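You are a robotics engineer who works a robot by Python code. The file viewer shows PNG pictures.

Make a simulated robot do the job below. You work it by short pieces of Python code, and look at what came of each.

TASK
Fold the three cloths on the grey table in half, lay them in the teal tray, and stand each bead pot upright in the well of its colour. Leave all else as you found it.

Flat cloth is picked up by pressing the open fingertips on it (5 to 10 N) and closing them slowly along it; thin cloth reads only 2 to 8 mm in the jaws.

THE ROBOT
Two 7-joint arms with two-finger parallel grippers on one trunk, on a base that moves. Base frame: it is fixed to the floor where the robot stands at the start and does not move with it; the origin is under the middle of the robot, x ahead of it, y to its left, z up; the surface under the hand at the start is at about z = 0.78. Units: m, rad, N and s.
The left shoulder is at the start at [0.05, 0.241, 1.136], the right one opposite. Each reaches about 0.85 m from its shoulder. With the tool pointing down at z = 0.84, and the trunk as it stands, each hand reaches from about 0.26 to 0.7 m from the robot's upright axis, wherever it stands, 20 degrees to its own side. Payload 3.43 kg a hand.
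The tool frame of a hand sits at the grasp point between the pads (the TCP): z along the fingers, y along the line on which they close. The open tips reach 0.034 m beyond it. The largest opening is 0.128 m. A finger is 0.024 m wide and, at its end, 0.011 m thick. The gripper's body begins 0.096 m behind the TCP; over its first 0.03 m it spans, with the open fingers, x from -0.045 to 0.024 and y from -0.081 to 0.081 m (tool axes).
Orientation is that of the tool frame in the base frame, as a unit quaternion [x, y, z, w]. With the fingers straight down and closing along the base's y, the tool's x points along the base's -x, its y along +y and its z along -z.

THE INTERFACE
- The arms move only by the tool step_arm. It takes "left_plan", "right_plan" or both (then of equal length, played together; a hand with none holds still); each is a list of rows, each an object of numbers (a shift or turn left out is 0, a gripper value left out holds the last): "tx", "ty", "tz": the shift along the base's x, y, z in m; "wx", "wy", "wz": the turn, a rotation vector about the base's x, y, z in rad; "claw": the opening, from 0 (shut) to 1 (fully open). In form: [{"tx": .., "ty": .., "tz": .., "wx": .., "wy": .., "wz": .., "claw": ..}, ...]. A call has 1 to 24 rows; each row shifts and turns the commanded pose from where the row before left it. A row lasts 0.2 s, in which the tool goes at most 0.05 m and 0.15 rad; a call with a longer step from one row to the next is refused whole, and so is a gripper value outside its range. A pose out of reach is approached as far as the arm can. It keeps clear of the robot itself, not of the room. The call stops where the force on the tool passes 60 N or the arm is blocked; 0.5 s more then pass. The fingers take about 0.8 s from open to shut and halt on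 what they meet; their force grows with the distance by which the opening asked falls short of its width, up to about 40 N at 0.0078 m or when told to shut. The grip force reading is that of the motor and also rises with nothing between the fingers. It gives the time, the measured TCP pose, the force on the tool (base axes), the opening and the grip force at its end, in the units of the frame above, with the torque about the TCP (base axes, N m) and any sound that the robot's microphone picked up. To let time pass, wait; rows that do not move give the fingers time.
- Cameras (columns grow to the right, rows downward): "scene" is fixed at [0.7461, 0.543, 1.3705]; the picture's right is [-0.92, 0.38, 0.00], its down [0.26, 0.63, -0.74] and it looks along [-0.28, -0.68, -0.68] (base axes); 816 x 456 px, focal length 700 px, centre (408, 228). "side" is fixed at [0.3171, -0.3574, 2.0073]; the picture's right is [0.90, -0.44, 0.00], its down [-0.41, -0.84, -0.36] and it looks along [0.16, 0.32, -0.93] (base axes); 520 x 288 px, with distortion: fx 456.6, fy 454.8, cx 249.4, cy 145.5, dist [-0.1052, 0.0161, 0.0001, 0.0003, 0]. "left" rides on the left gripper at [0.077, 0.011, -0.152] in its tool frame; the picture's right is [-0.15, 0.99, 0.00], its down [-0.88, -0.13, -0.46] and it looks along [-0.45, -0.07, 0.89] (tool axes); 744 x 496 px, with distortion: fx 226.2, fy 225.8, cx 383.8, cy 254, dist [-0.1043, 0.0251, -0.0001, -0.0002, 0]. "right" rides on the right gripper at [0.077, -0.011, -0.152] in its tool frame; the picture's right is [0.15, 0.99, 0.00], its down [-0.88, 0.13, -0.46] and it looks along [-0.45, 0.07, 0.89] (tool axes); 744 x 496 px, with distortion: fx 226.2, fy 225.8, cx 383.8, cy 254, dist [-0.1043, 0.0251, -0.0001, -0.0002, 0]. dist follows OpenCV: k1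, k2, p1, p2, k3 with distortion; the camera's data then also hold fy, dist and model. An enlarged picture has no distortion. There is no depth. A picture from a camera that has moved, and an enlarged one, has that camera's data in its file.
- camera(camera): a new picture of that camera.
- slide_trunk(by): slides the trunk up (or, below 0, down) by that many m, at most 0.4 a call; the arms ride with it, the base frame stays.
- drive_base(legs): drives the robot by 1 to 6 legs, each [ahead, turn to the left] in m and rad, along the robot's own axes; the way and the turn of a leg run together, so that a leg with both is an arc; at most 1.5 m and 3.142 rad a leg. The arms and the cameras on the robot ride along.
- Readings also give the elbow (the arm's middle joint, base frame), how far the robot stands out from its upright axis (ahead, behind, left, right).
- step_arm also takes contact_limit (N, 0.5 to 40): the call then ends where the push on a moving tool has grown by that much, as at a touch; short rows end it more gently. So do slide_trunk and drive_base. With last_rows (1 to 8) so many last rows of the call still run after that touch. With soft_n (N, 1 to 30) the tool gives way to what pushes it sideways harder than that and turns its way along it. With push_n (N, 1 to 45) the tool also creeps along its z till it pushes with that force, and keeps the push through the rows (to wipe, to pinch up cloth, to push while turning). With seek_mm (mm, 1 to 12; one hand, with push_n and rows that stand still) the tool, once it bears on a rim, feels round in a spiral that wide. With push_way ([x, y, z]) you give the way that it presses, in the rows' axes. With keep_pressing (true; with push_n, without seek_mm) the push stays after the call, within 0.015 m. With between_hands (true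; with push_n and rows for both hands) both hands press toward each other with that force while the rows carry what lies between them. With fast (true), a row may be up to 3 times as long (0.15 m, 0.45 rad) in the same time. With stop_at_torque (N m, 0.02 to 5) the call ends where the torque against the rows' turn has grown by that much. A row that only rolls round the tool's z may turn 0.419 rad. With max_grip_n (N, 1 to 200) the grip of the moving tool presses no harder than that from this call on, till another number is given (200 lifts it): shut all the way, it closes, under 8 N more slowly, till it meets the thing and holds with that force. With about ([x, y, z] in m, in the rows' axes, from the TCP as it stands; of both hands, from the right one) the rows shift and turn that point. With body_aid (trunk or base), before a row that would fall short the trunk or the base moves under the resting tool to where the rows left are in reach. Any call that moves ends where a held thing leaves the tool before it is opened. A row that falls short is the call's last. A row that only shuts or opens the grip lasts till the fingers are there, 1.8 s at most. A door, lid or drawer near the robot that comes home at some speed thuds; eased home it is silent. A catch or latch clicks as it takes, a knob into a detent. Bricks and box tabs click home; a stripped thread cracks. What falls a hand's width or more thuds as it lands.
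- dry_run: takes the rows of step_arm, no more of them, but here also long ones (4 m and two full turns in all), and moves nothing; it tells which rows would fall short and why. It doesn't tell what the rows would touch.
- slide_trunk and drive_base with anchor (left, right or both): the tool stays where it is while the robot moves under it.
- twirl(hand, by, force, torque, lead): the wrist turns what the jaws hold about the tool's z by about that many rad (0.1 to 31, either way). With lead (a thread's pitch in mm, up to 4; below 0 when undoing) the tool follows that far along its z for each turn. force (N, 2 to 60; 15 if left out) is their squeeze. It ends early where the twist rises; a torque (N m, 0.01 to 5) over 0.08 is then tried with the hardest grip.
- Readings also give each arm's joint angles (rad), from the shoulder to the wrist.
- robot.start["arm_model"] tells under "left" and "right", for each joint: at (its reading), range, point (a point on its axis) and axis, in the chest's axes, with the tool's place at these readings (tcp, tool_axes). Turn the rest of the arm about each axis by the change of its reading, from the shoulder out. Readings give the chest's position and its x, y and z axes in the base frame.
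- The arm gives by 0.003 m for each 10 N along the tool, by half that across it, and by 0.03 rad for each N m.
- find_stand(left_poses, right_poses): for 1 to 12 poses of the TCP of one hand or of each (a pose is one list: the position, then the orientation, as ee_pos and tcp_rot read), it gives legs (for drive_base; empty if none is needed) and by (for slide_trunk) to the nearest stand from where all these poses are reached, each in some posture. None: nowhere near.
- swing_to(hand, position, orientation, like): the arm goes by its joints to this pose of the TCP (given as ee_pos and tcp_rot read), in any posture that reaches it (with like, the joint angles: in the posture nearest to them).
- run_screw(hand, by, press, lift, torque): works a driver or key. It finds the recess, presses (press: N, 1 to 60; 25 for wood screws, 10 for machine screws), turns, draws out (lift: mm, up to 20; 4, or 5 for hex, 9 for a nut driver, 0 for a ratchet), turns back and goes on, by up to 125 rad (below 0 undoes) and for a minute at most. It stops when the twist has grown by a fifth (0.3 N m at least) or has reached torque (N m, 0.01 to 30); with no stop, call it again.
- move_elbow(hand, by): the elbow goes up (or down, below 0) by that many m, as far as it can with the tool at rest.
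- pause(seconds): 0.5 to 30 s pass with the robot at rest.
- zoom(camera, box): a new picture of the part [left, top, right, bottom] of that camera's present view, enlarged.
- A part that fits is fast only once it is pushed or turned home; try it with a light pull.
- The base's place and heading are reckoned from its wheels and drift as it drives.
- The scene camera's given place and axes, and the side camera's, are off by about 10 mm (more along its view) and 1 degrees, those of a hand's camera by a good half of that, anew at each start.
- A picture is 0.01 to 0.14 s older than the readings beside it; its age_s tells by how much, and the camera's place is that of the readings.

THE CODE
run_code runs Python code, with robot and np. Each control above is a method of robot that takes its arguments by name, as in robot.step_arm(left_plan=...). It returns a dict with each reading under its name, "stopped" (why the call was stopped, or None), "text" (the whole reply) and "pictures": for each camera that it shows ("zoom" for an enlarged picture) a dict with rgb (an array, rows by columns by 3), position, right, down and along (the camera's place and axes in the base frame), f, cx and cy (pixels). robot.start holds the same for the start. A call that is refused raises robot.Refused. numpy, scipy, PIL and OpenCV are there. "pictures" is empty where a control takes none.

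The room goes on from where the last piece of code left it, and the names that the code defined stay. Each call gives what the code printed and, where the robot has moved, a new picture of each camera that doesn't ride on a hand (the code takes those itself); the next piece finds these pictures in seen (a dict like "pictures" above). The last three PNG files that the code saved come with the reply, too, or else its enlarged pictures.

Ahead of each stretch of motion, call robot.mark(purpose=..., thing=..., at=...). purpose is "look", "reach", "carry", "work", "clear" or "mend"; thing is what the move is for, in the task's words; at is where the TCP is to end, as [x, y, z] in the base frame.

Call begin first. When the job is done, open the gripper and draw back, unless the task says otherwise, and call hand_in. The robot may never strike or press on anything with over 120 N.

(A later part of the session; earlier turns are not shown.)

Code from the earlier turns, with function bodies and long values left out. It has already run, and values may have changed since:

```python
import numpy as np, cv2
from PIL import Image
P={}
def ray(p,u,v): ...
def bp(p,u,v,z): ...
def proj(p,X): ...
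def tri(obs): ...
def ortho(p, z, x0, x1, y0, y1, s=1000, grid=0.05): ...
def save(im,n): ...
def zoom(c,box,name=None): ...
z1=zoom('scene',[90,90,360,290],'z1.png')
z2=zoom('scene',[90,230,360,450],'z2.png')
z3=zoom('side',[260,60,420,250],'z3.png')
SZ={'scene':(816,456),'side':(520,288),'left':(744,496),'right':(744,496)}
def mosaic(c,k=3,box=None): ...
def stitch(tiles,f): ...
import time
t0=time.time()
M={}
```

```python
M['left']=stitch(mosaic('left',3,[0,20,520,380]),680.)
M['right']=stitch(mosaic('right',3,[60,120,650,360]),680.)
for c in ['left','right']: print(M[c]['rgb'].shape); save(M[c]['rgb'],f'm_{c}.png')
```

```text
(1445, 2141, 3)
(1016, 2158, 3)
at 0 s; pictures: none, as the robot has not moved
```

View /workdir/runs/start0/m_left.png

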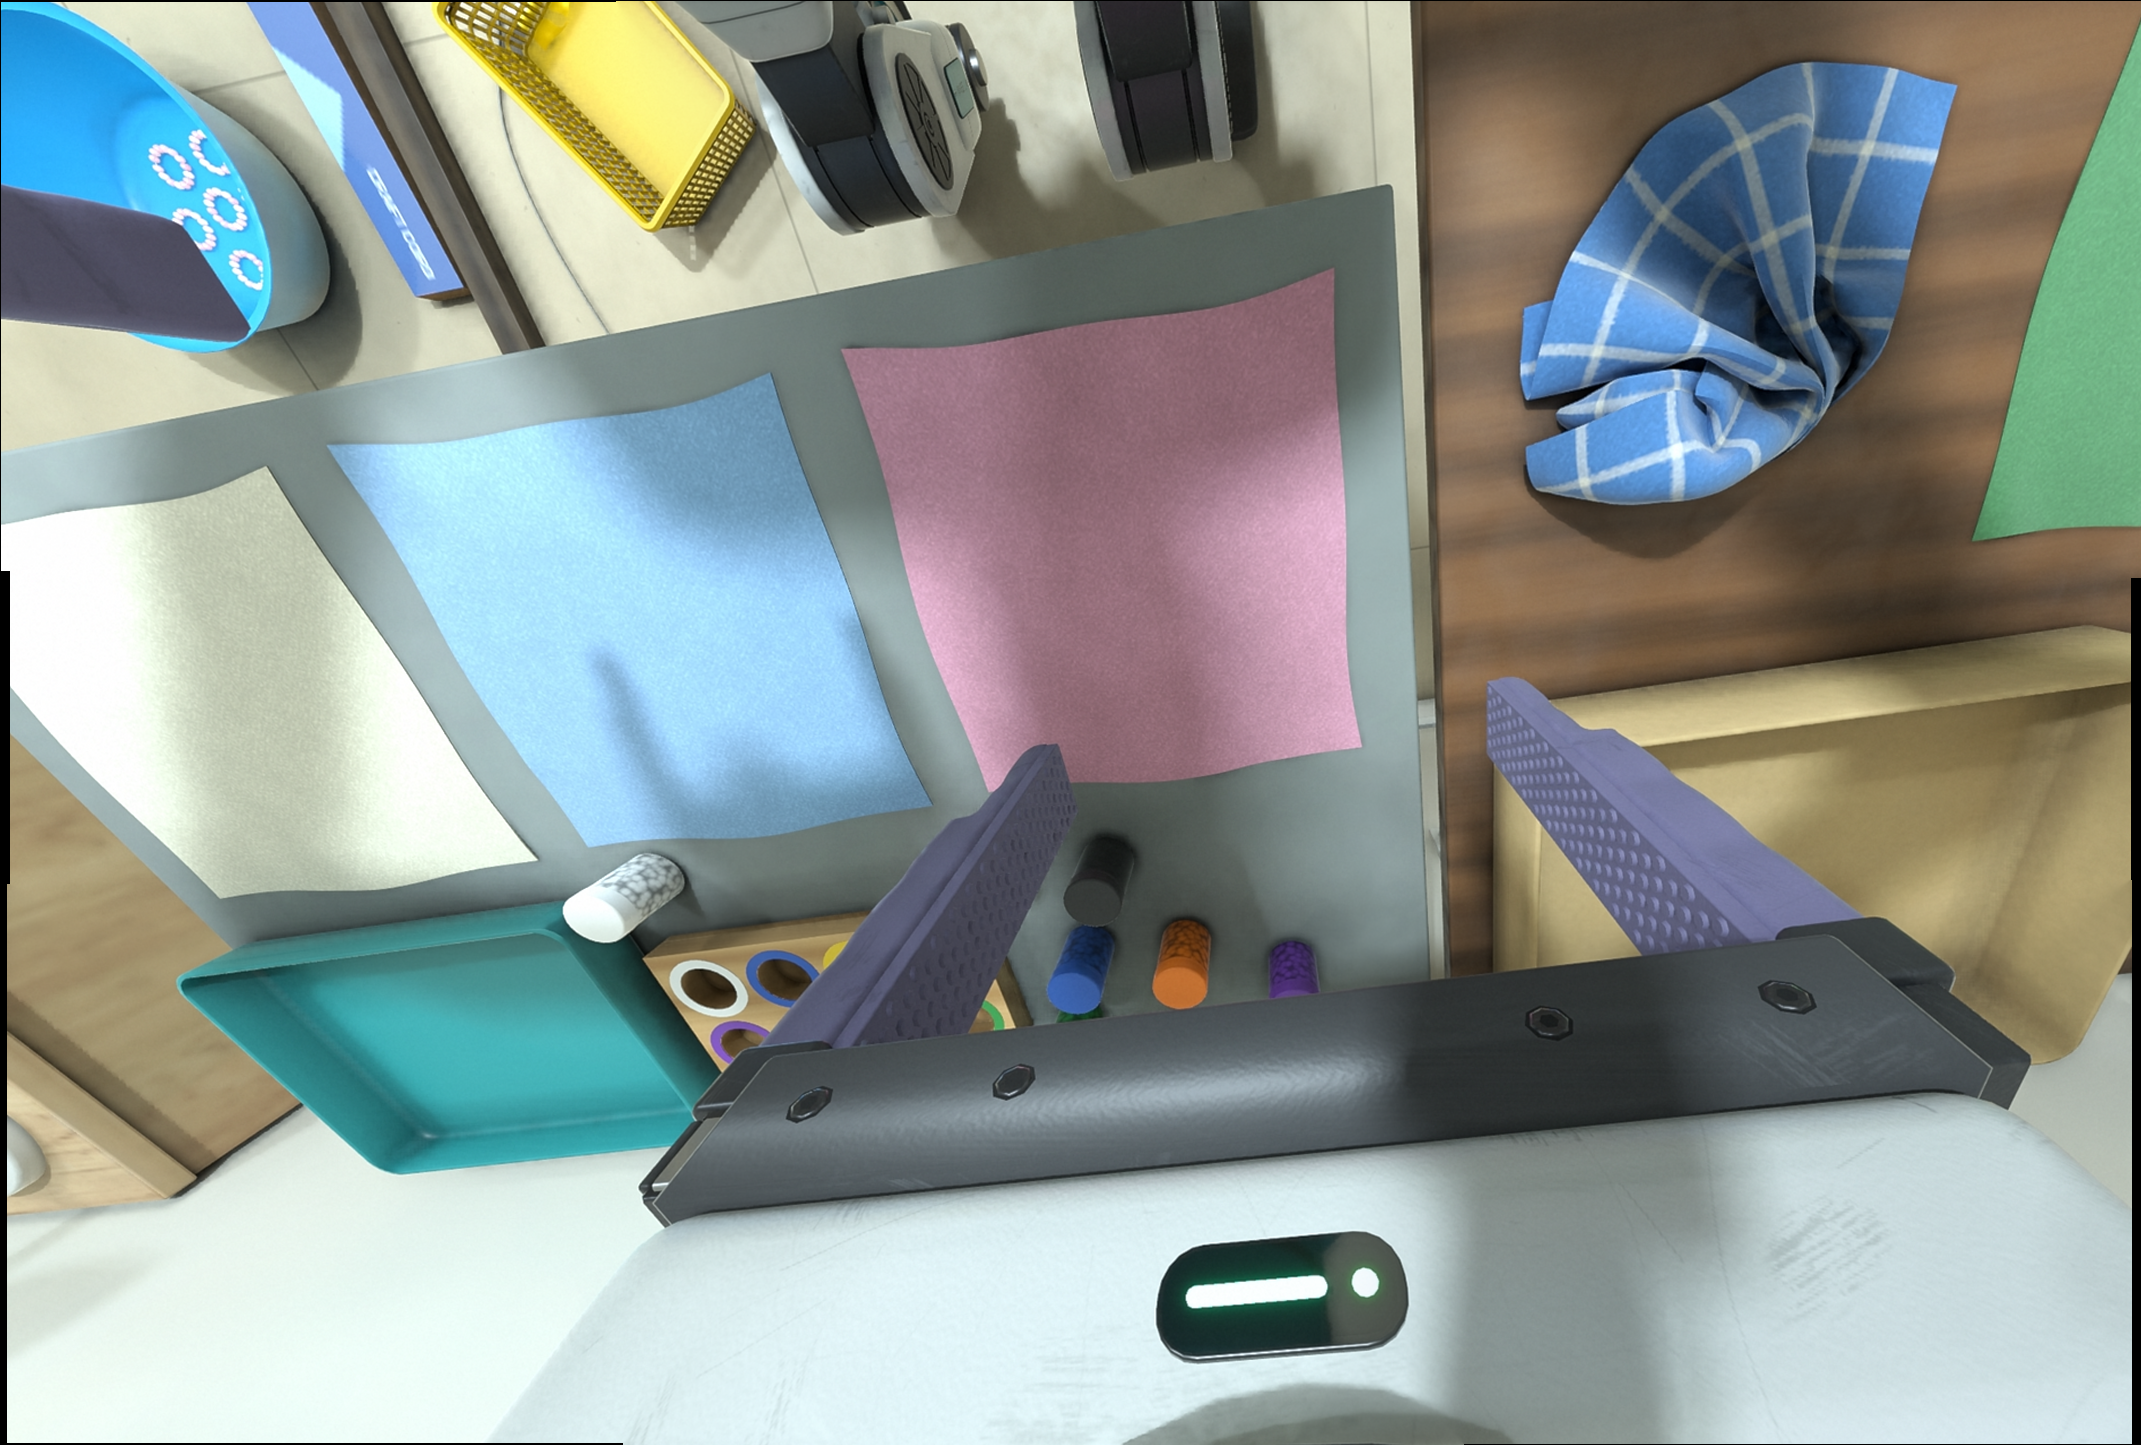

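View /workdir/runs/start0/m_right.png

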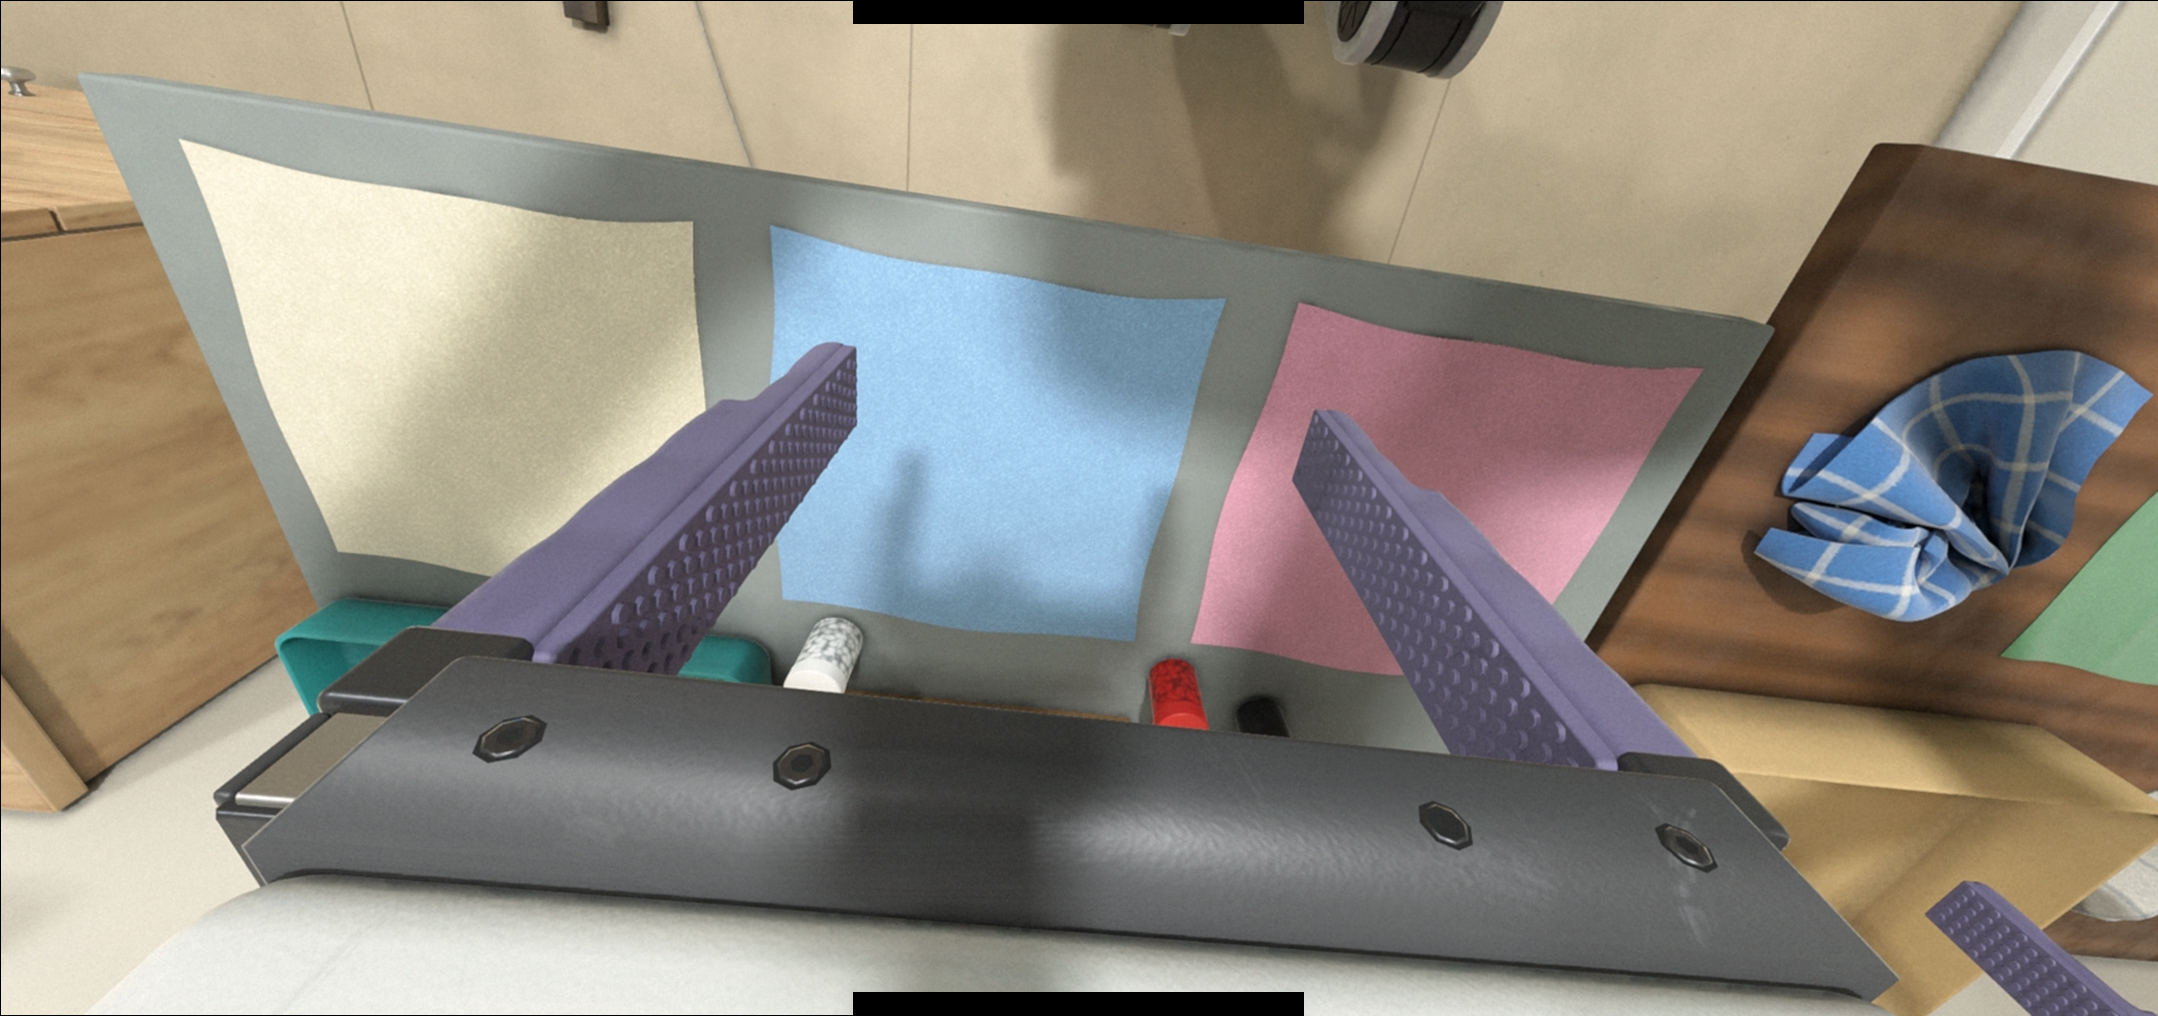

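```python
from scipy.spatial.transform import Rotation as Rot
from scipy.optimize import least_squares
S0=robot.start
def pose(r,h): return np.array(r[h+'_ee_pos']),Rot.from_quat(r[h+'_tcp_rot']).as_matrix()
views={}  # name -> dict(cam, pic, tool pose, obs)
def addview(name,cam,pic,obs,st):
    views[name]=dict(cam=cam,pic={k:v for k,v in pic.items() if k!='rgb'},obs=obs,poses={h:pose(st,h) for h in ('left','right')})
addview('scene0','scene',M['scene'],dict(p_nl=(1938,1034),p_nr=(1594,591),p_fl=(1256,1257),p_fr=(1024,737),b_nl=(1539,539),b_nr=(1318,254),b_fl=(986,673),b_fr=(841,349),c_nl=(1279,217),c_nr=(1128,17),c_fr=(715,86),
 r_nl=(795,692),r_nr=(672,359),r_fr=(392,417),w_white=(612,412),w_purple=(478,442),w_blue=(636,488),w_orange=(496,520),w_yellow=(663,570),w_black=(516,605),w_red=(692,661),w_green=(539,699),
 t_white=(789,307),t_red=(928,648),t_black=(903,801),t_blue=(683,795),t_green=(474,800),t_yellow=(398,952),t_orange=(709,949),t_purple=(659,1162),
 F_left_mm=(1387,445),F_left_pm=(1457,429)),S0)
addview('side0','side',M['side'],dict(p_nl=(145,398),p_fl=(455,268),p_fr=(603,547),b_fl=(637,594),b_fr=(809,914),c_fl=(847,968),r_nl=(727,525),r_fl=(879,451),r_fr=(1066,749),r_nr=(908,833),
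 w_red=(792,545),w_green=(863,509),w_yellow=(834,616),w_black=(907,580),w_blue=(879,690),w_orange=(952,652),w_white=(925,766),w_purple=(998,727),
 t_purple=(694,217),t_orange=(708,316),t_yellow=(844,304),t_green=(851,391),t_blue=(750,401),t_black=(641,406),t_red=(654,512),t_white=(832,832)),S0)
addview('left0','left',M['left'],dict(p_nl=(1333,268),p_nr=(842,348),p_fl=(1361,746),b_nl=(771,373),b_nr=(327,445),b_fl=(932,805),b_fr=(588,846),c_nl=(266,466),c_fl=(538,860),c_fr=(220,897),r_nr=(643,957),w_white=(708,988),
 t_black=(1093,901),t_blue=(1075,991),t_orange=(1180,986),t_white=(594,920),F_left_pm=(1057,745),F_left_mm=(1077,808),F_left_pp=(1488,684),F_left_mp=(1487,757)),S0)
addview('right0','right',M['right'],dict(c_nr=(179,139),c_nl=(692,221),c_fr=(338,551),b_nr=(770,225),b_nl=(1225,298),b_fr=(783,598),b_fl=(1134,640),p_nr=(1299,303),p_nl=(1703,368),p_fr=(1192,642),
 F_right_pm=(856,347),F_right_mm=(857,422),F_right_pp=(1316,410),F_right_mp=(1293,482),F_left_pm=(1963,881),F_left_mm=(1926,914)),S0)
CAMS=['scene','side','left','right']
CORR={c:np.zeros(6) for c in CAMS}
def fix(p,cam,corr=None):
    c=CORR[cam] if corr is None else corr
    B=np.stack([p['right'],p['down'],p['along']],1)
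    U,_,Vt=np.linalg.svd(B); B=U@Vt
    B2=B@Rot.from_rotvec(c[3:]).as_matrix()
    q=dict(p); q['position']=np.array(p['position'])+B@c[:3]; q['right'],q['down'],q['along']=B2.T
    return q
def zgroup(n):
    if n[:2] in('p_','b_','c_'): return 0
    if n[:2] in('r_','w_'): return 1
    if n[:2]=='t_': return 2
    return None
PT={}
def BA(verbose=True):
    global PT,ZS
    names=sorted({n for v in views.values() for n in v['obs'] if not n.startswith('F_')})
    x0=[np.concatenate([CORR[c] for c in CAMS]),[0.78,0.81,0.85],[0.011,0.0335]]
    for n in names:
        g=zgroup(n); v=[v for v in views.values() if n in v['obs']][0]
        x0.append(PT[n] if n in PT else bp(fix(v['pic'],v['cam']),*v['obs'][n],[0.78,0.81,0.85][g] if g is not None else 0.8))
    x0=np.concatenate(x0)
    def res(x,det=False):
        R=[];D=[]
        for i,c in enumerate(CAMS):
            s=[0.007,0.007,0.012,.012,.012,.012] if i<2 else [0.004,0.004,0.006,.007,.007,.007]
            R.append(x[6*i:6*i+6]/s)
        zs=x[24:27]; fw,fz=x[27:29]
        R.append([(zs[0]-ZT[0])/ZT[1],(fw-0.011)/0.001,(fz-0.0335)/0.0007])
        pts=dict(zip(names,x[29:].reshape(-1,3)))
        for n in names:
            g=zgroup(n)
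            if g is not None: R.append([(pts[n][2]-zs[g])/0.0004])
        for vn,v in views.items():
            i=CAMS.index(v['cam']); q=fix(v['pic'],v['cam'],x[6*i:6*i+6])
            X=[];sg=[]
            for n in v['obs']:
                if n.startswith('F_'):
                    _,h,s=n.split('_'); t,Rm=v['poses'][h]
                    X.append(t+Rm@np.array([fw*(1 if s[0]=='p' else -1),0.064*(1 if s[1]=='p' else -1),fz])); sg.append(3)
                else: X.append(pts[n]); sg.append(v.get('sig',1.2))
            e=proj(q,X)-np.array(list(v['obs'].values()))
            R.append((e/np.array(sg)[:,None]).ravel()); D.append((vn,dict(zip(v['obs'],e.round(1).tolist()))))
        return D if det else np.concatenate(R)
    s=least_squares(res,x0,x_scale=0.001)
    x=s.x
    for i,c in enumerate(CAMS): CORR[c]=x[6*i:6*i+6]
    ZS=x[24:27]; PT=dict(zip(names,x[29:].reshape(-1,3)))
    if verbose:
        cov=np.linalg.inv(s.jac.T@s.jac); sd=np.sqrt(np.diag(cov))
        print('cost',s.cost,'z',ZS.round(4),sd[24:27].round(4),x[27:29])
        for c in CAMS: print(c,CORR[c].round(4))
        for vn,d in res(x,True): print(vn,{k:e for k,e in d.items() if np.hypot(*e)>2})
        for k,n in enumerate(names): print(n,PT[n].round(4),sd[29+3*k:32+3*k].round(4))
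ZT=(0.78,0.01)
BA()
```

```text
cost 3214.7671220674524 z [0.7429 0.7763 0.8047] [0.0011 0.0011 0.0011] [0.01052899 0.03318703]
scene [-0.0304  0.0054  0.0049 -0.0131  0.0313  0.0605]
side [-0.0292 -0.0029 -0.0514 -0.0299  0.0435  0.0794]
left [-0.0018 -0.0049  0.0106  0.0004 -0.0497  0.0732]
right [ 0.0043  0.0218  0.023   0.1282 -0.0649  0.0883]
scene0 {'p_nl': [-10.1, 2.0], 'p_nr': [-2.9, 4.9], 'p_fl': [-1.7, 2.7], 'p_fr': [3.3, -0.9], 'b_nl': [-2.0, 3.3], 'b_fl': [0.4, 3.2], 'b_fr': [3.9, 6.1], 'c_nr': [-2.7, -15.9], 'c_fr': [5.3, 3.3], 'r_fr': [0.9, 2.0], 't_white': [-2.6, 1.6], 't_blue': [-0.4, 2.5], 'F_left_mm': [28.4, -41.0], 'F_left_pm': [19.8, -44.5]}
side0 {'p_nl': [7.6, -2.7], 'p_fr': [0.3, 7.9], 'b_fl': [-1.5, 4.7], 'b_fr': [-2.4, 1.9], 'c_fl': [1.7, 1.4], 'r_nr': [-0.3, -2.0], 't_purple': [-1.8, -1.7], 't_orange': [-2.2, -2.1], 't_blue': [-1.6, -1.5], 't_black': [-1.5, -2.5], 't_white': [-2.2, -0.7]}
left0 {'p_nl': [-6.0, 3.3], 'p_nr': [-0.1, 5.2], 'p_fl': [-4.7, -4.1], 'b_nl': [-0.2, 4.0], 'b_nr': [0.3, 2.6], 'b_fl': [-7.3, -6.3], 'b_fr': [1.1, -5.0], 'c_nl': [-1.2, 2.5], 'c_fl': [2.1, -2.6], 'c_fr': [5.0, -6.0], 'r_nr': [-2.4, 0.7], 't_black': [-4.4, 0.2], 't_blue': [-5.1, -0.0], 't_orange': [-4.6, -0.4], 't_white': [-2.4, -1.4], 'F_left_pm': [4.0, 21.3], 'F_left_mm': [9.4, 20.8], 'F_left_pp': [32.7, -18.4], 'F_left_mp': [38.2, -19.0]}
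right0 {'c_nr': [6.6, -1.7], 'c_nl': [2.3, -1.2], 'c_fr': [-8.3, 9.2], 'b_nr': [1.2, -2.9], 'b_nl': [0.6, -8.1], 'b_fr': [-8.1, 11.8], 'b_fl': [4.3, 13.5], 'p_nr': [0.5, -11.5], 'p_nl': [18.6, -17.6], 'p_fr': [4.6, 11.4], 'F_right_pm': [1.8, 11.6], 'F_right_mm': [6.4, 13.0], 'F_right_pp': [31.7, -29.3], 'F_right_mp': [41.2, -25.2], 'F_left_pm': [-93.1, 22.5], 'F_left_mm': [-83.4, 35.5]}
b_fl [ 0.5883 -0.1151  0.7423] [0.0009 0.0008 0.0011]
b_fr [ 0.565  -0.3755  0.7431] [0.0012 0.0014 0.0011]
b_nl [ 0.3304 -0.0806  0.7437] [0.0008 0.0007 0.0011]
b_nr [ 0.3029 -0.3473  0.7428] [0.0011 0.0012 0.0012]
c_fl [ 0.5693 -0.4214  0.7433] [0.0013 0.0016 0.0012]
c_fr [ 0.5412 -0.6876  0.743 ] [0.0016 0.0026 0.0012]
c_nl [ 0.3034 -0.3925  0.7425] [0.0012 0.0014 0.0012]
c_nr [ 0.2701 -0.679   0.7419] [0.0017 0.0027 0.0012]
p_fl [0.6129 0.1927 0.7437] [0.0009 0.0007 0.0011]
p_fr [ 0.5863 -0.0732  0.7419] [0.0009 0.0008 0.0011]
p_nl [0.3538 0.2202 0.7418] [0.0007 0.0007 0.0011]
p_nr [ 0.3295 -0.0374  0.7442] [0.0008 0.0006 0.0011]
r_fl [ 0.8025 -0.1197  0.7763] [0.0016 0.0014 0.0012]
r_fr [ 0.7849 -0.377   0.7768] [0.0015 0.0017 0.0012]
r_nl [ 0.6711 -0.1079  0.776 ] [0.001  0.001  0.0012]
r_nr [ 0.6528 -0.3641  0.776 ] [0.0012 0.0015 0.0012]
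t_black [ 0.659  -0.0011  0.8047] [0.0009 0.0008 0.0011]
t_blue [ 0.7308 -0.0407  0.8049] [0.0011 0.0009 0.0011]
t_green [ 0.8003 -0.0751  0.8047] [0.0012 0.0011 0.0011]
t_orange [0.7424 0.0344 0.8048] [0.0011 0.0008 0.0011]
t_purple [0.7802 0.11   0.8043] [0.0012 0.0009 0.0011]
t_red [ 0.6214 -0.0772  0.8044] [0.0009 0.0009 0.0011]
t_white [ 0.5983 -0.3361  0.8047] [0.0011 0.0014 0.0011]
t_yellow [ 0.8385 -0.0138  0.8047] [0.0013 0.0011 0.0011]
w_black [ 0.7615 -0.2141  0.7764] [0.0013 0.0013 0.0012]
w_blue [ 0.6948 -0.2707  0.7763] [0.0012 0.0014 0.0012]
w_green [ 0.7658 -0.1514  0.7763] [0.0012 0.0012 0.0012]
w_orange [ 0.7571 -0.2761  0.7765] [0.0013 0.0014 0.0012]
w_purple [ 0.7523 -0.3384  0.7766] [0.0014 0.0016 0.0012]
w_red [ 0.7037 -0.1459  0.776 ] [0.0011 0.0011 0.0012]
w_white [ 0.6906 -0.3327  0.7764] [0.0012 0.0014 0.0012]
w_yellow [ 0.699  -0.2081  0.7763] [0.0011 0.0012 0.0012]
at 0 s; pictures: none, as the robot has not moved
```

```python
o=views['right0']['obs']; o['F_left_pp']=o.pop('F_left_pm'); o['F_left_mp']=o.pop('F_left_mm')
CORR={c:np.zeros(6) for c in CAMS}; PT={}
BA()
```

```text
cost 25.290557114531172 z [0.7805 0.8056 0.8335] [0.001  0.0011 0.001 ] [0.01134677 0.03343318]
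scene [ 0.0056 -0.0004  0.0102 -0.0104 -0.0058 -0.0076]
side [-0.0003  0.0009 -0.0013 -0.0073  0.014   0.0062]
left [-0.0059 -0.     -0.0061  0.0149 -0.003   0.0046]
right [-0.0024 -0.0022  0.0077  0.0028  0.0056  0.0028]
scene0 {'F_left_pm': [0.8, -2.7]}
side0 {}
left0 {'F_left_pm': [3.1, 0.5], 'F_left_mm': [2.7, 2.6], 'F_left_pp': [-2.1, -0.1], 'F_left_mp': [-0.9, -2.3]}
right0 {'F_right_mp': [-1.4, -2.9]}
b_fl [ 0.5946 -0.0789  0.7806] [0.0009 0.0007 0.0011]
b_fr [ 0.5913 -0.3276  0.7805] [0.0011 0.0012 0.0011]
b_nl [ 0.3437 -0.0722  0.7803] [0.0007 0.0006 0.0011]
b_nr [ 0.3399 -0.3214  0.7805] [0.001  0.0011 0.0011]
c_fl [ 0.5964 -0.3691  0.7805] [0.0012 0.0014 0.0011]
c_fr [ 0.5921 -0.6174  0.7805] [0.0015 0.0022 0.0011]
c_nl [ 0.3442 -0.3621  0.7804] [0.001  0.0012 0.0011]
c_nr [ 0.3401 -0.61    0.7806] [0.0014 0.0023 0.0011]
p_fl [0.5949 0.2106 0.7806] [0.0008 0.0007 0.0011]
p_fr [ 0.591  -0.0375  0.7806] [0.0008 0.0007 0.0011]
p_nl [0.3431 0.2171 0.7804] [0.0007 0.0007 0.0011]
p_nr [ 0.3393 -0.0314  0.7808] [0.0007 0.0006 0.0011]
r_fl [ 0.7972 -0.069   0.8056] [0.0015 0.0013 0.0012]
r_fr [ 0.7976 -0.3122  0.8056] [0.0014 0.0015 0.0011]
r_nl [ 0.6718 -0.0692  0.8057] [0.001  0.0009 0.0011]
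r_nr [ 0.6721 -0.312   0.8054] [0.0012 0.0013 0.0011]
t_black [0.653  0.0292 0.8335] [0.0009 0.0007 0.0011]
t_blue [ 0.7236 -0.0019  0.8336] [0.001  0.0008 0.0011]
t_green [ 0.7917 -0.027   0.8334] [0.0012 0.001  0.0011]
t_orange [0.7295 0.0699 0.8335] [0.001  0.0008 0.0011]
t_purple [0.7601 0.1451 0.8335] [0.0011 0.0009 0.0011]
t_red [ 0.6231 -0.0444  0.8334] [0.0009 0.0009 0.0011]
t_white [ 0.6189 -0.2903  0.8337] [0.001  0.0012 0.0011]
t_yellow [0.8233 0.0338 0.8335] [0.0013 0.001  0.0011]
w_black [ 0.7644 -0.1612  0.8056] [0.0012 0.0012 0.0011]
w_blue [ 0.7055 -0.22    0.8056] [0.0011 0.0012 0.0011]
w_green [ 0.7642 -0.102   0.8056] [0.0012 0.0011 0.0011]
w_orange [ 0.7645 -0.2198  0.8057] [0.0012 0.0013 0.0011]
w_purple [ 0.7644 -0.2787  0.8057] [0.0013 0.0014 0.0011]
w_red [ 0.7052 -0.1021  0.8055] [0.0011 0.001  0.0011]
w_white [ 0.7055 -0.2795  0.8057] [0.0012 0.0013 0.0011]
w_yellow [ 0.7052 -0.1609  0.8057] [0.0011 0.0011 0.0011]
at 0 s; pictures: none, as the robot has not moved
```

```python
Ms=fix(M['scene'],'scene'); Md=fix(M['side'],'side'); Ml=fix(M['left'],'left')
save(np.hstack([ortho(Ms,0.8335,0.58,0.86,-0.08,0.2,2500,0.02),ortho(Md,0.8335,0.58,0.86,-0.08,0.2,2500,0.02)]),'o1.png')
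save(np.hstack([ortho(Ms,0.8056,0.65,0.82,-0.33,-0.05,2500,0.02),ortho(Md,0.8056,0.65,0.82,-0.33,-0.05,2500,0.02)]),'o2.png')
save(np.vstack([np.hstack([ortho(m,z,0.58,0.9,-0.68,-0.28,1300,0.05) for m in (Ms,Md,Ml)]) for z in (0.825,0.835)]),'o3.png')
```

```text
at 0 s; pictures: o1.png, o2.png, o3.png
```

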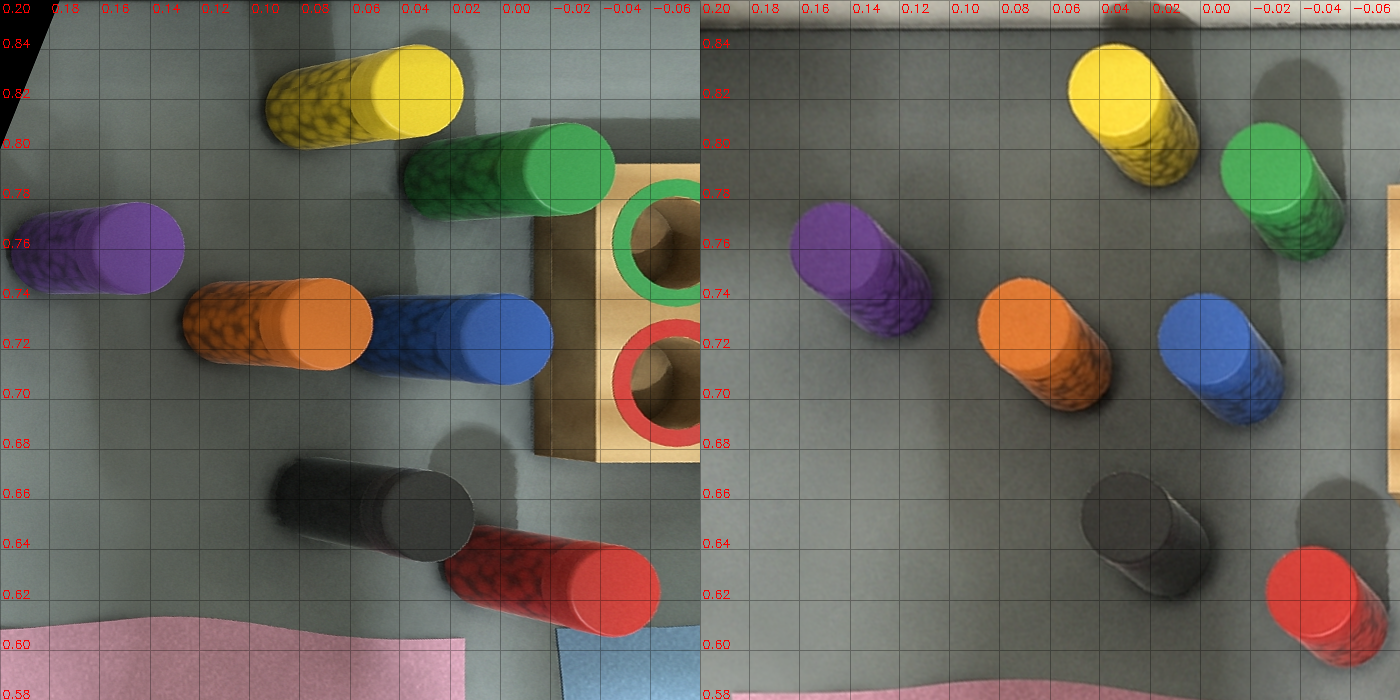

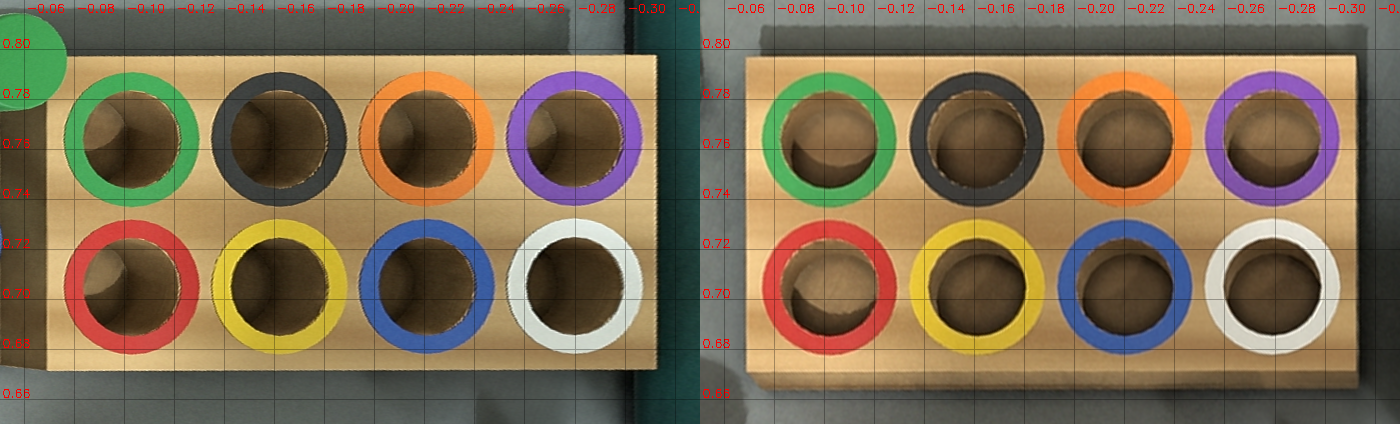

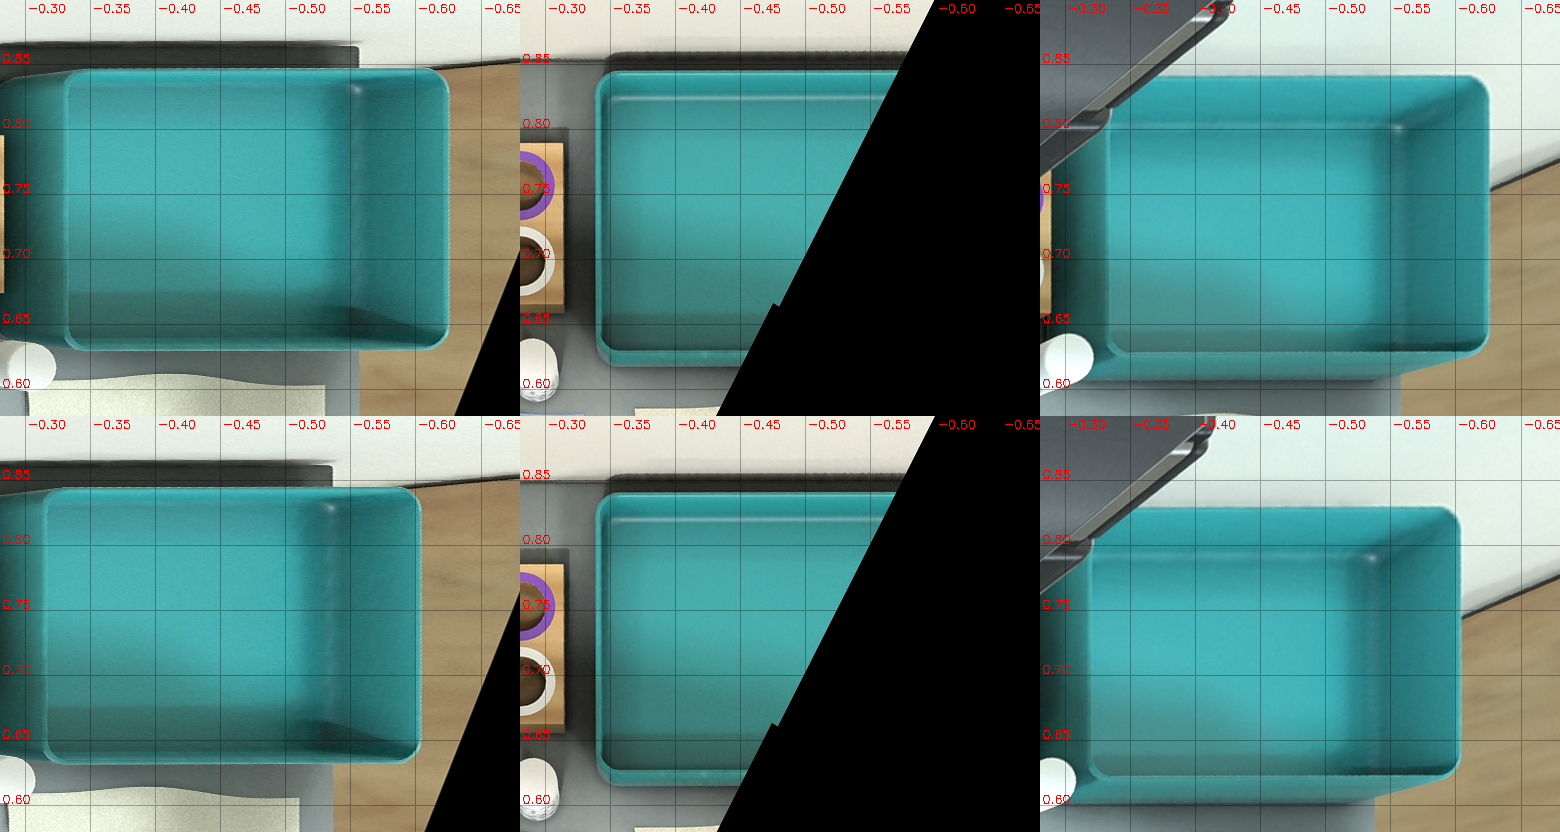

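```python
M['rightF']=stitch(mosaic('right',2),300.)
M['leftF']=stitch(mosaic('left',2),300.)
Rf=fix(M['rightF'],'right'); Lf=fix(M['leftF'],'left')
def ortho2(p,z,x0,x1,y0,y1,s,g):
    im=ortho(p,z,x0,x1,y0,y1,s,g); return im
save(np.vstack([ortho(Rf,0,-0.6,0.8,-1.4,0.8,500,0.1),ortho(Lf,0,-0.6,0.8,-1.4,0.8,500,0.1)]),'o1.png')
M['sideL']=stitch(mosaic('side',2,[0,0,260,288]),900.)
save(M['sideL']['rgb'],'o2.png')
save(cv2.resize(M['rightF']['rgb'],None,fx=1,fy=1),'o3.png')
```

```text
at 0 s; pictures: o1.png, o2.png, o3.png
```

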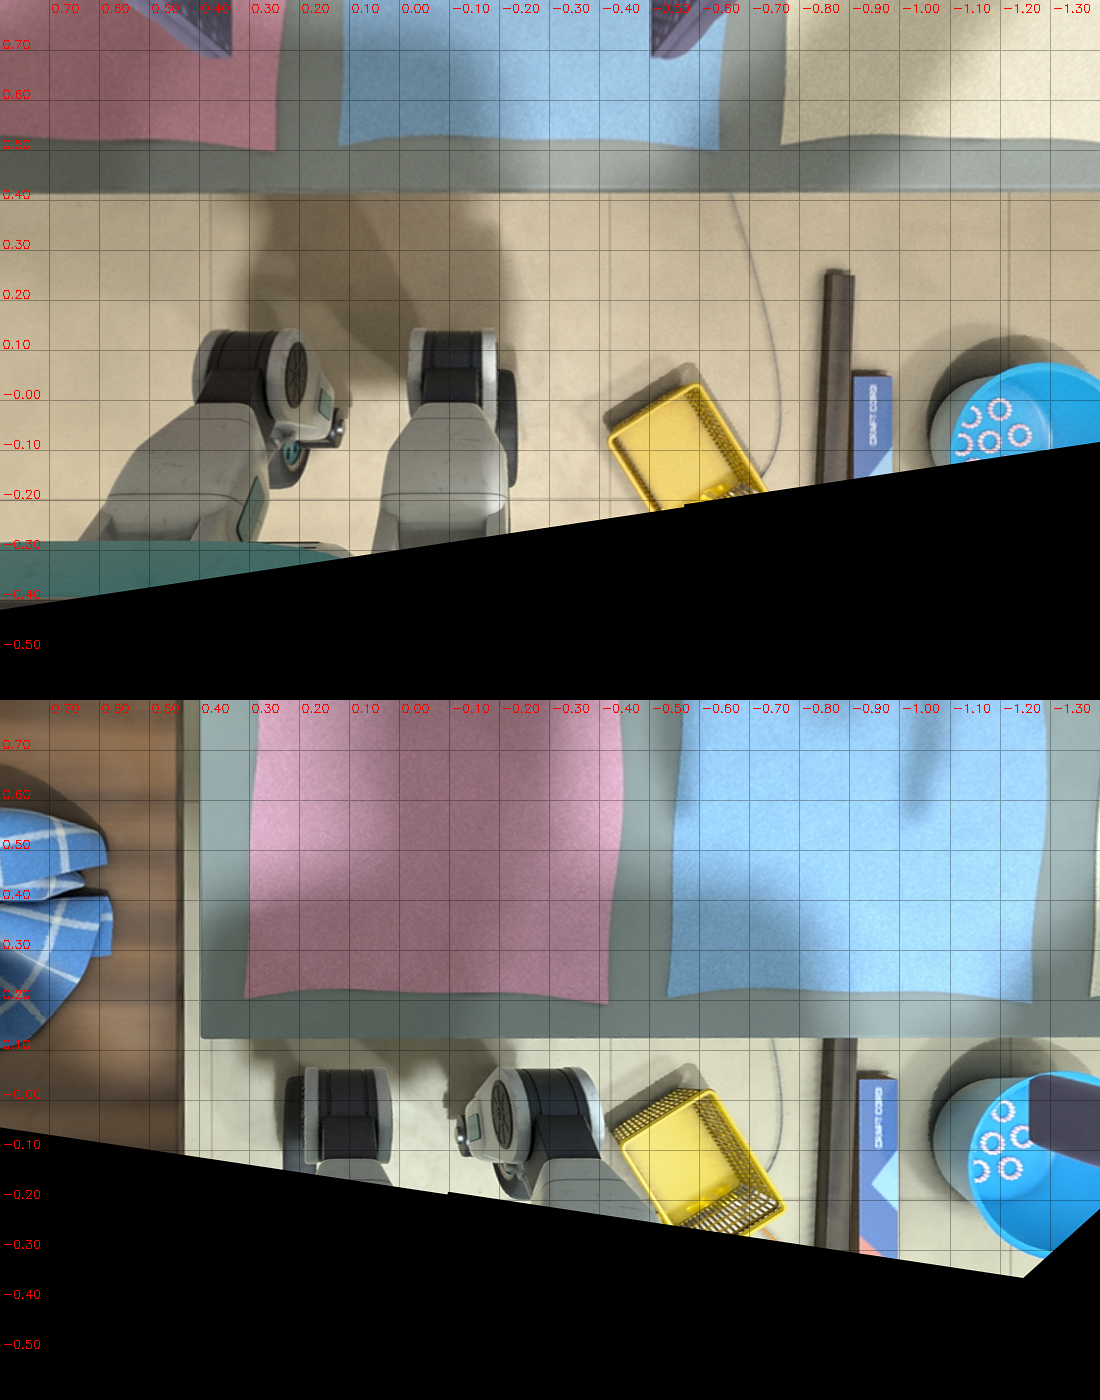

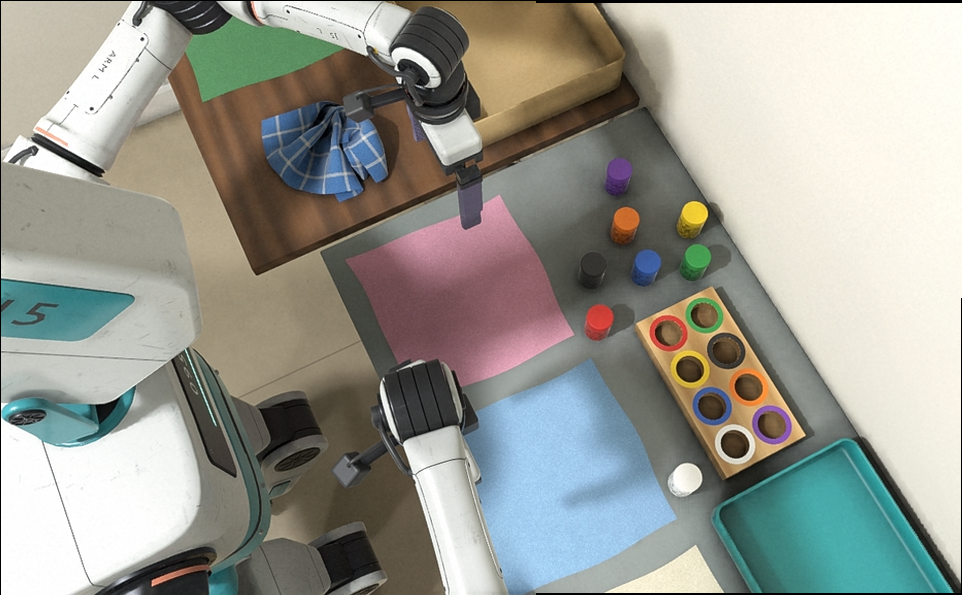

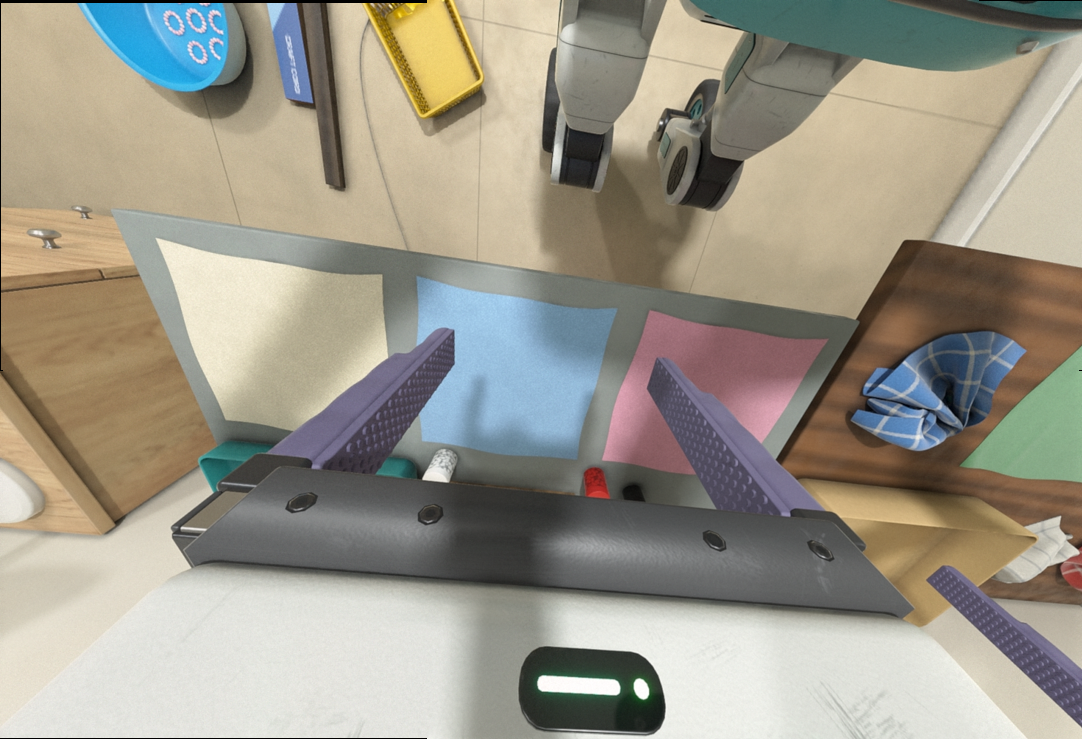

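```python
M['rb']=stitch(mosaic('right',3,[300,0,744,160]),500.)
print(M['rb']['rgb'].shape)
save(M['rb']['rgb'],'o1.png')
M['sb']=stitch(mosaic('side',4,[20,120,200,288]),1800.)
save(M['sb']['rgb'],'o2.png')
```

```text
(738, 1096, 3)
at 0 s; pictures: o1.png, o2.png
```

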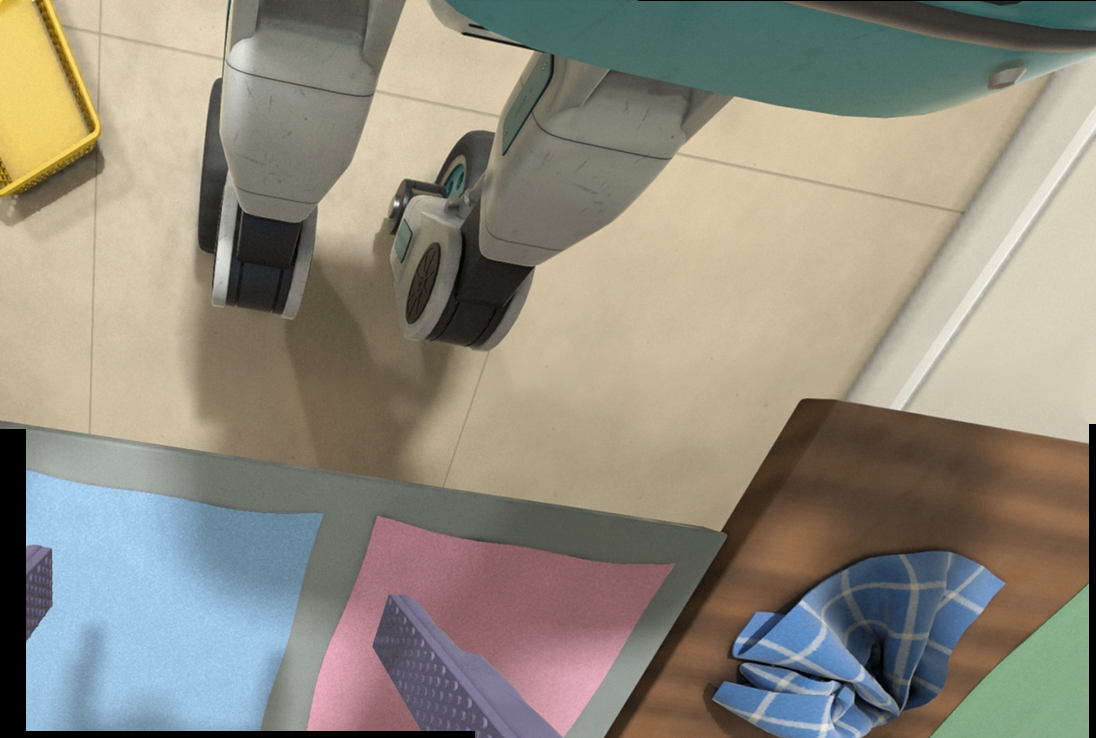

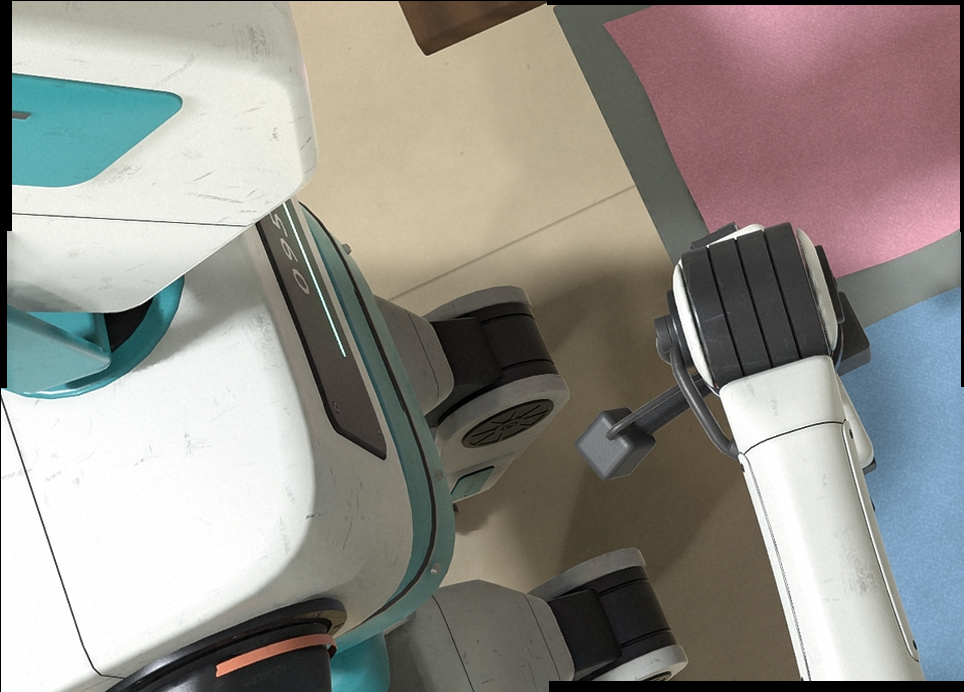

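```python
Rb=fix(M['rb'],'right'); Sb=fix(M['sb'],'side'); SL=fix(M['sideL'],'side')
def tri2(obs):
    X=tri(obs); return X.round(3),[ (proj(p,X)[0]-(u,v)).round(0) for p,u,v in obs]
print('screw L',tri2([(Ms,2272,325),(Sb,346,247)]),tri2([(Ms,2272,325),(Rb,1008,76)]))
print('screw R',tri2([(Ms,2005,130),(Sb,435,569)]),tri2([(Ms,1975,69),(Sb,435,569)]))
print('knee L hub',tri2([(Sb,509,425),(Rb,424,282)]))
print('knee R hub',bp(Ml,925,122,tri([(Sb,509,425),(Rb,424,282)])[2]))
print('slot',tri2([(Ms,2196,663),(Rb,524,50)]))
print('thigh seam L',tri2([(Ms,2190,838),(Rb,556,140)]))
print('brown corner',tri2([(SL,256,273),(Rb,803,401),(Ms,2322,1031)]))
print('table corners',bp(Md,97,382,0.78),bp(Md,747,93,0.78),bp(fix(M['right'],'right'),80,73,0.78))
print('basket',[tri2([(Rf,*a),(Ml,*b)]) for a,b in [((422,116),(652,226)),((481,76),(735,105))]])
for z in (0.75,0.8,0.85,0.9): print(z,'pelvis',bp(Ms,2008,318,z).round(3),'thighR',bp(Ms,1880,520,z-0.2).round(3),bp(Ms,2120,900,z-0.2).round(3))
AM=S0['arm_model']
def fk(h,q,full=False):
    m=AM[h]; R=np.eye(3); t=np.zeros(3); pts=[];axs=[]
    for i in range(7):
        a=R@np.array(m['axis'][i]); a/=np.linalg.norm(a); p=R@np.array(m['point'][i])+t
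        pts.append(p);axs.append(a)
        Ri=Rot.from_rotvec(a*(q[i]-m['at'][i])).as_matrix()
        R=Ri@R; t=Ri@(t-p)+p
    X=R@np.array(m['tcp'])+t; Rt=R@np.array(m['tool_axes']).T
    return (X,Rt,np.array(pts),np.array(axs)) if full else (X,Rt)
print(fk('left',S0['left_joint angles']))
```

```text
screw L (array([0.139, 0.078, 0.934]), [array([ 1., -0.]), array([1., 0.])]) (array([0.139, 0.077, 0.933]), [array([-0.,  0.]), array([ 0., -0.])])
screw R (array([ 0.108, -0.118,  0.906]), [array([-12.,   1.]), array([-9., -2.])]) (array([ 0.118, -0.128,  0.933]), [array([ 1., -0.]), array([1., 0.])])
knee L hub (array([0.129, 0.063, 0.448]), [array([ 0., -2.]), array([-1., -1.])])
knee R hub [ 0.13830908 -0.06289687  0.44837446]
slot (array([0.029, 0.019, 0.674]), [array([-14.,   4.]), array([  9., -12.])])
thigh seam L (array([0.057, 0.08 , 0.625]), [array([ 0., -0.]), array([-0.,  0.])])
brown corner (array([0.215, 0.26 , 0.768]), [array([-0.,  1.]), array([12., -3.]), array([-15.,   5.])])
table corners [0.3158217  0.24521366 0.78      ] [0.8728383  0.24637678 0.78      ] [ 0.31623994 -0.64450401  0.78      ]
basket [(array([ 0.046, -0.562,  0.082]), [array([ 0., -0.]), array([0., 1.])]), (array([-0.063, -0.41 ,  0.06 ]), [array([-1.,  2.]), array([-1., -5.])])]
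0.75 pelvis [ 0.009 -0.175  0.75 ] thighR [-0.016 -0.251  0.55 ] [0.05  0.054 0.55 ]
0.8 pelvis [ 0.068 -0.117  0.8  ] thighR [ 0.03  -0.203  0.6  ] [0.092 0.084 0.6  ]
0.85 pelvis [ 0.127 -0.059  0.85 ] thighR [ 0.077 -0.154  0.65 ] [0.135 0.114 0.65 ]
0.9 pelvis [ 0.187 -0.001  0.9  ] thighR [ 0.123 -0.106  0.7  ] [0.177 0.143 0.7  ]
(array([ 0.49779212,  0.16171092, -0.10727187]), array([[-0.9999955 , -0.00424938,  0.00220949],
       [-0.00435   ,  0.99999684, -0.00122497],
       [-0.0022087 , -0.00122891, -0.99999893]]))
at 0 s; pictures: none, as the robot has not moved
```

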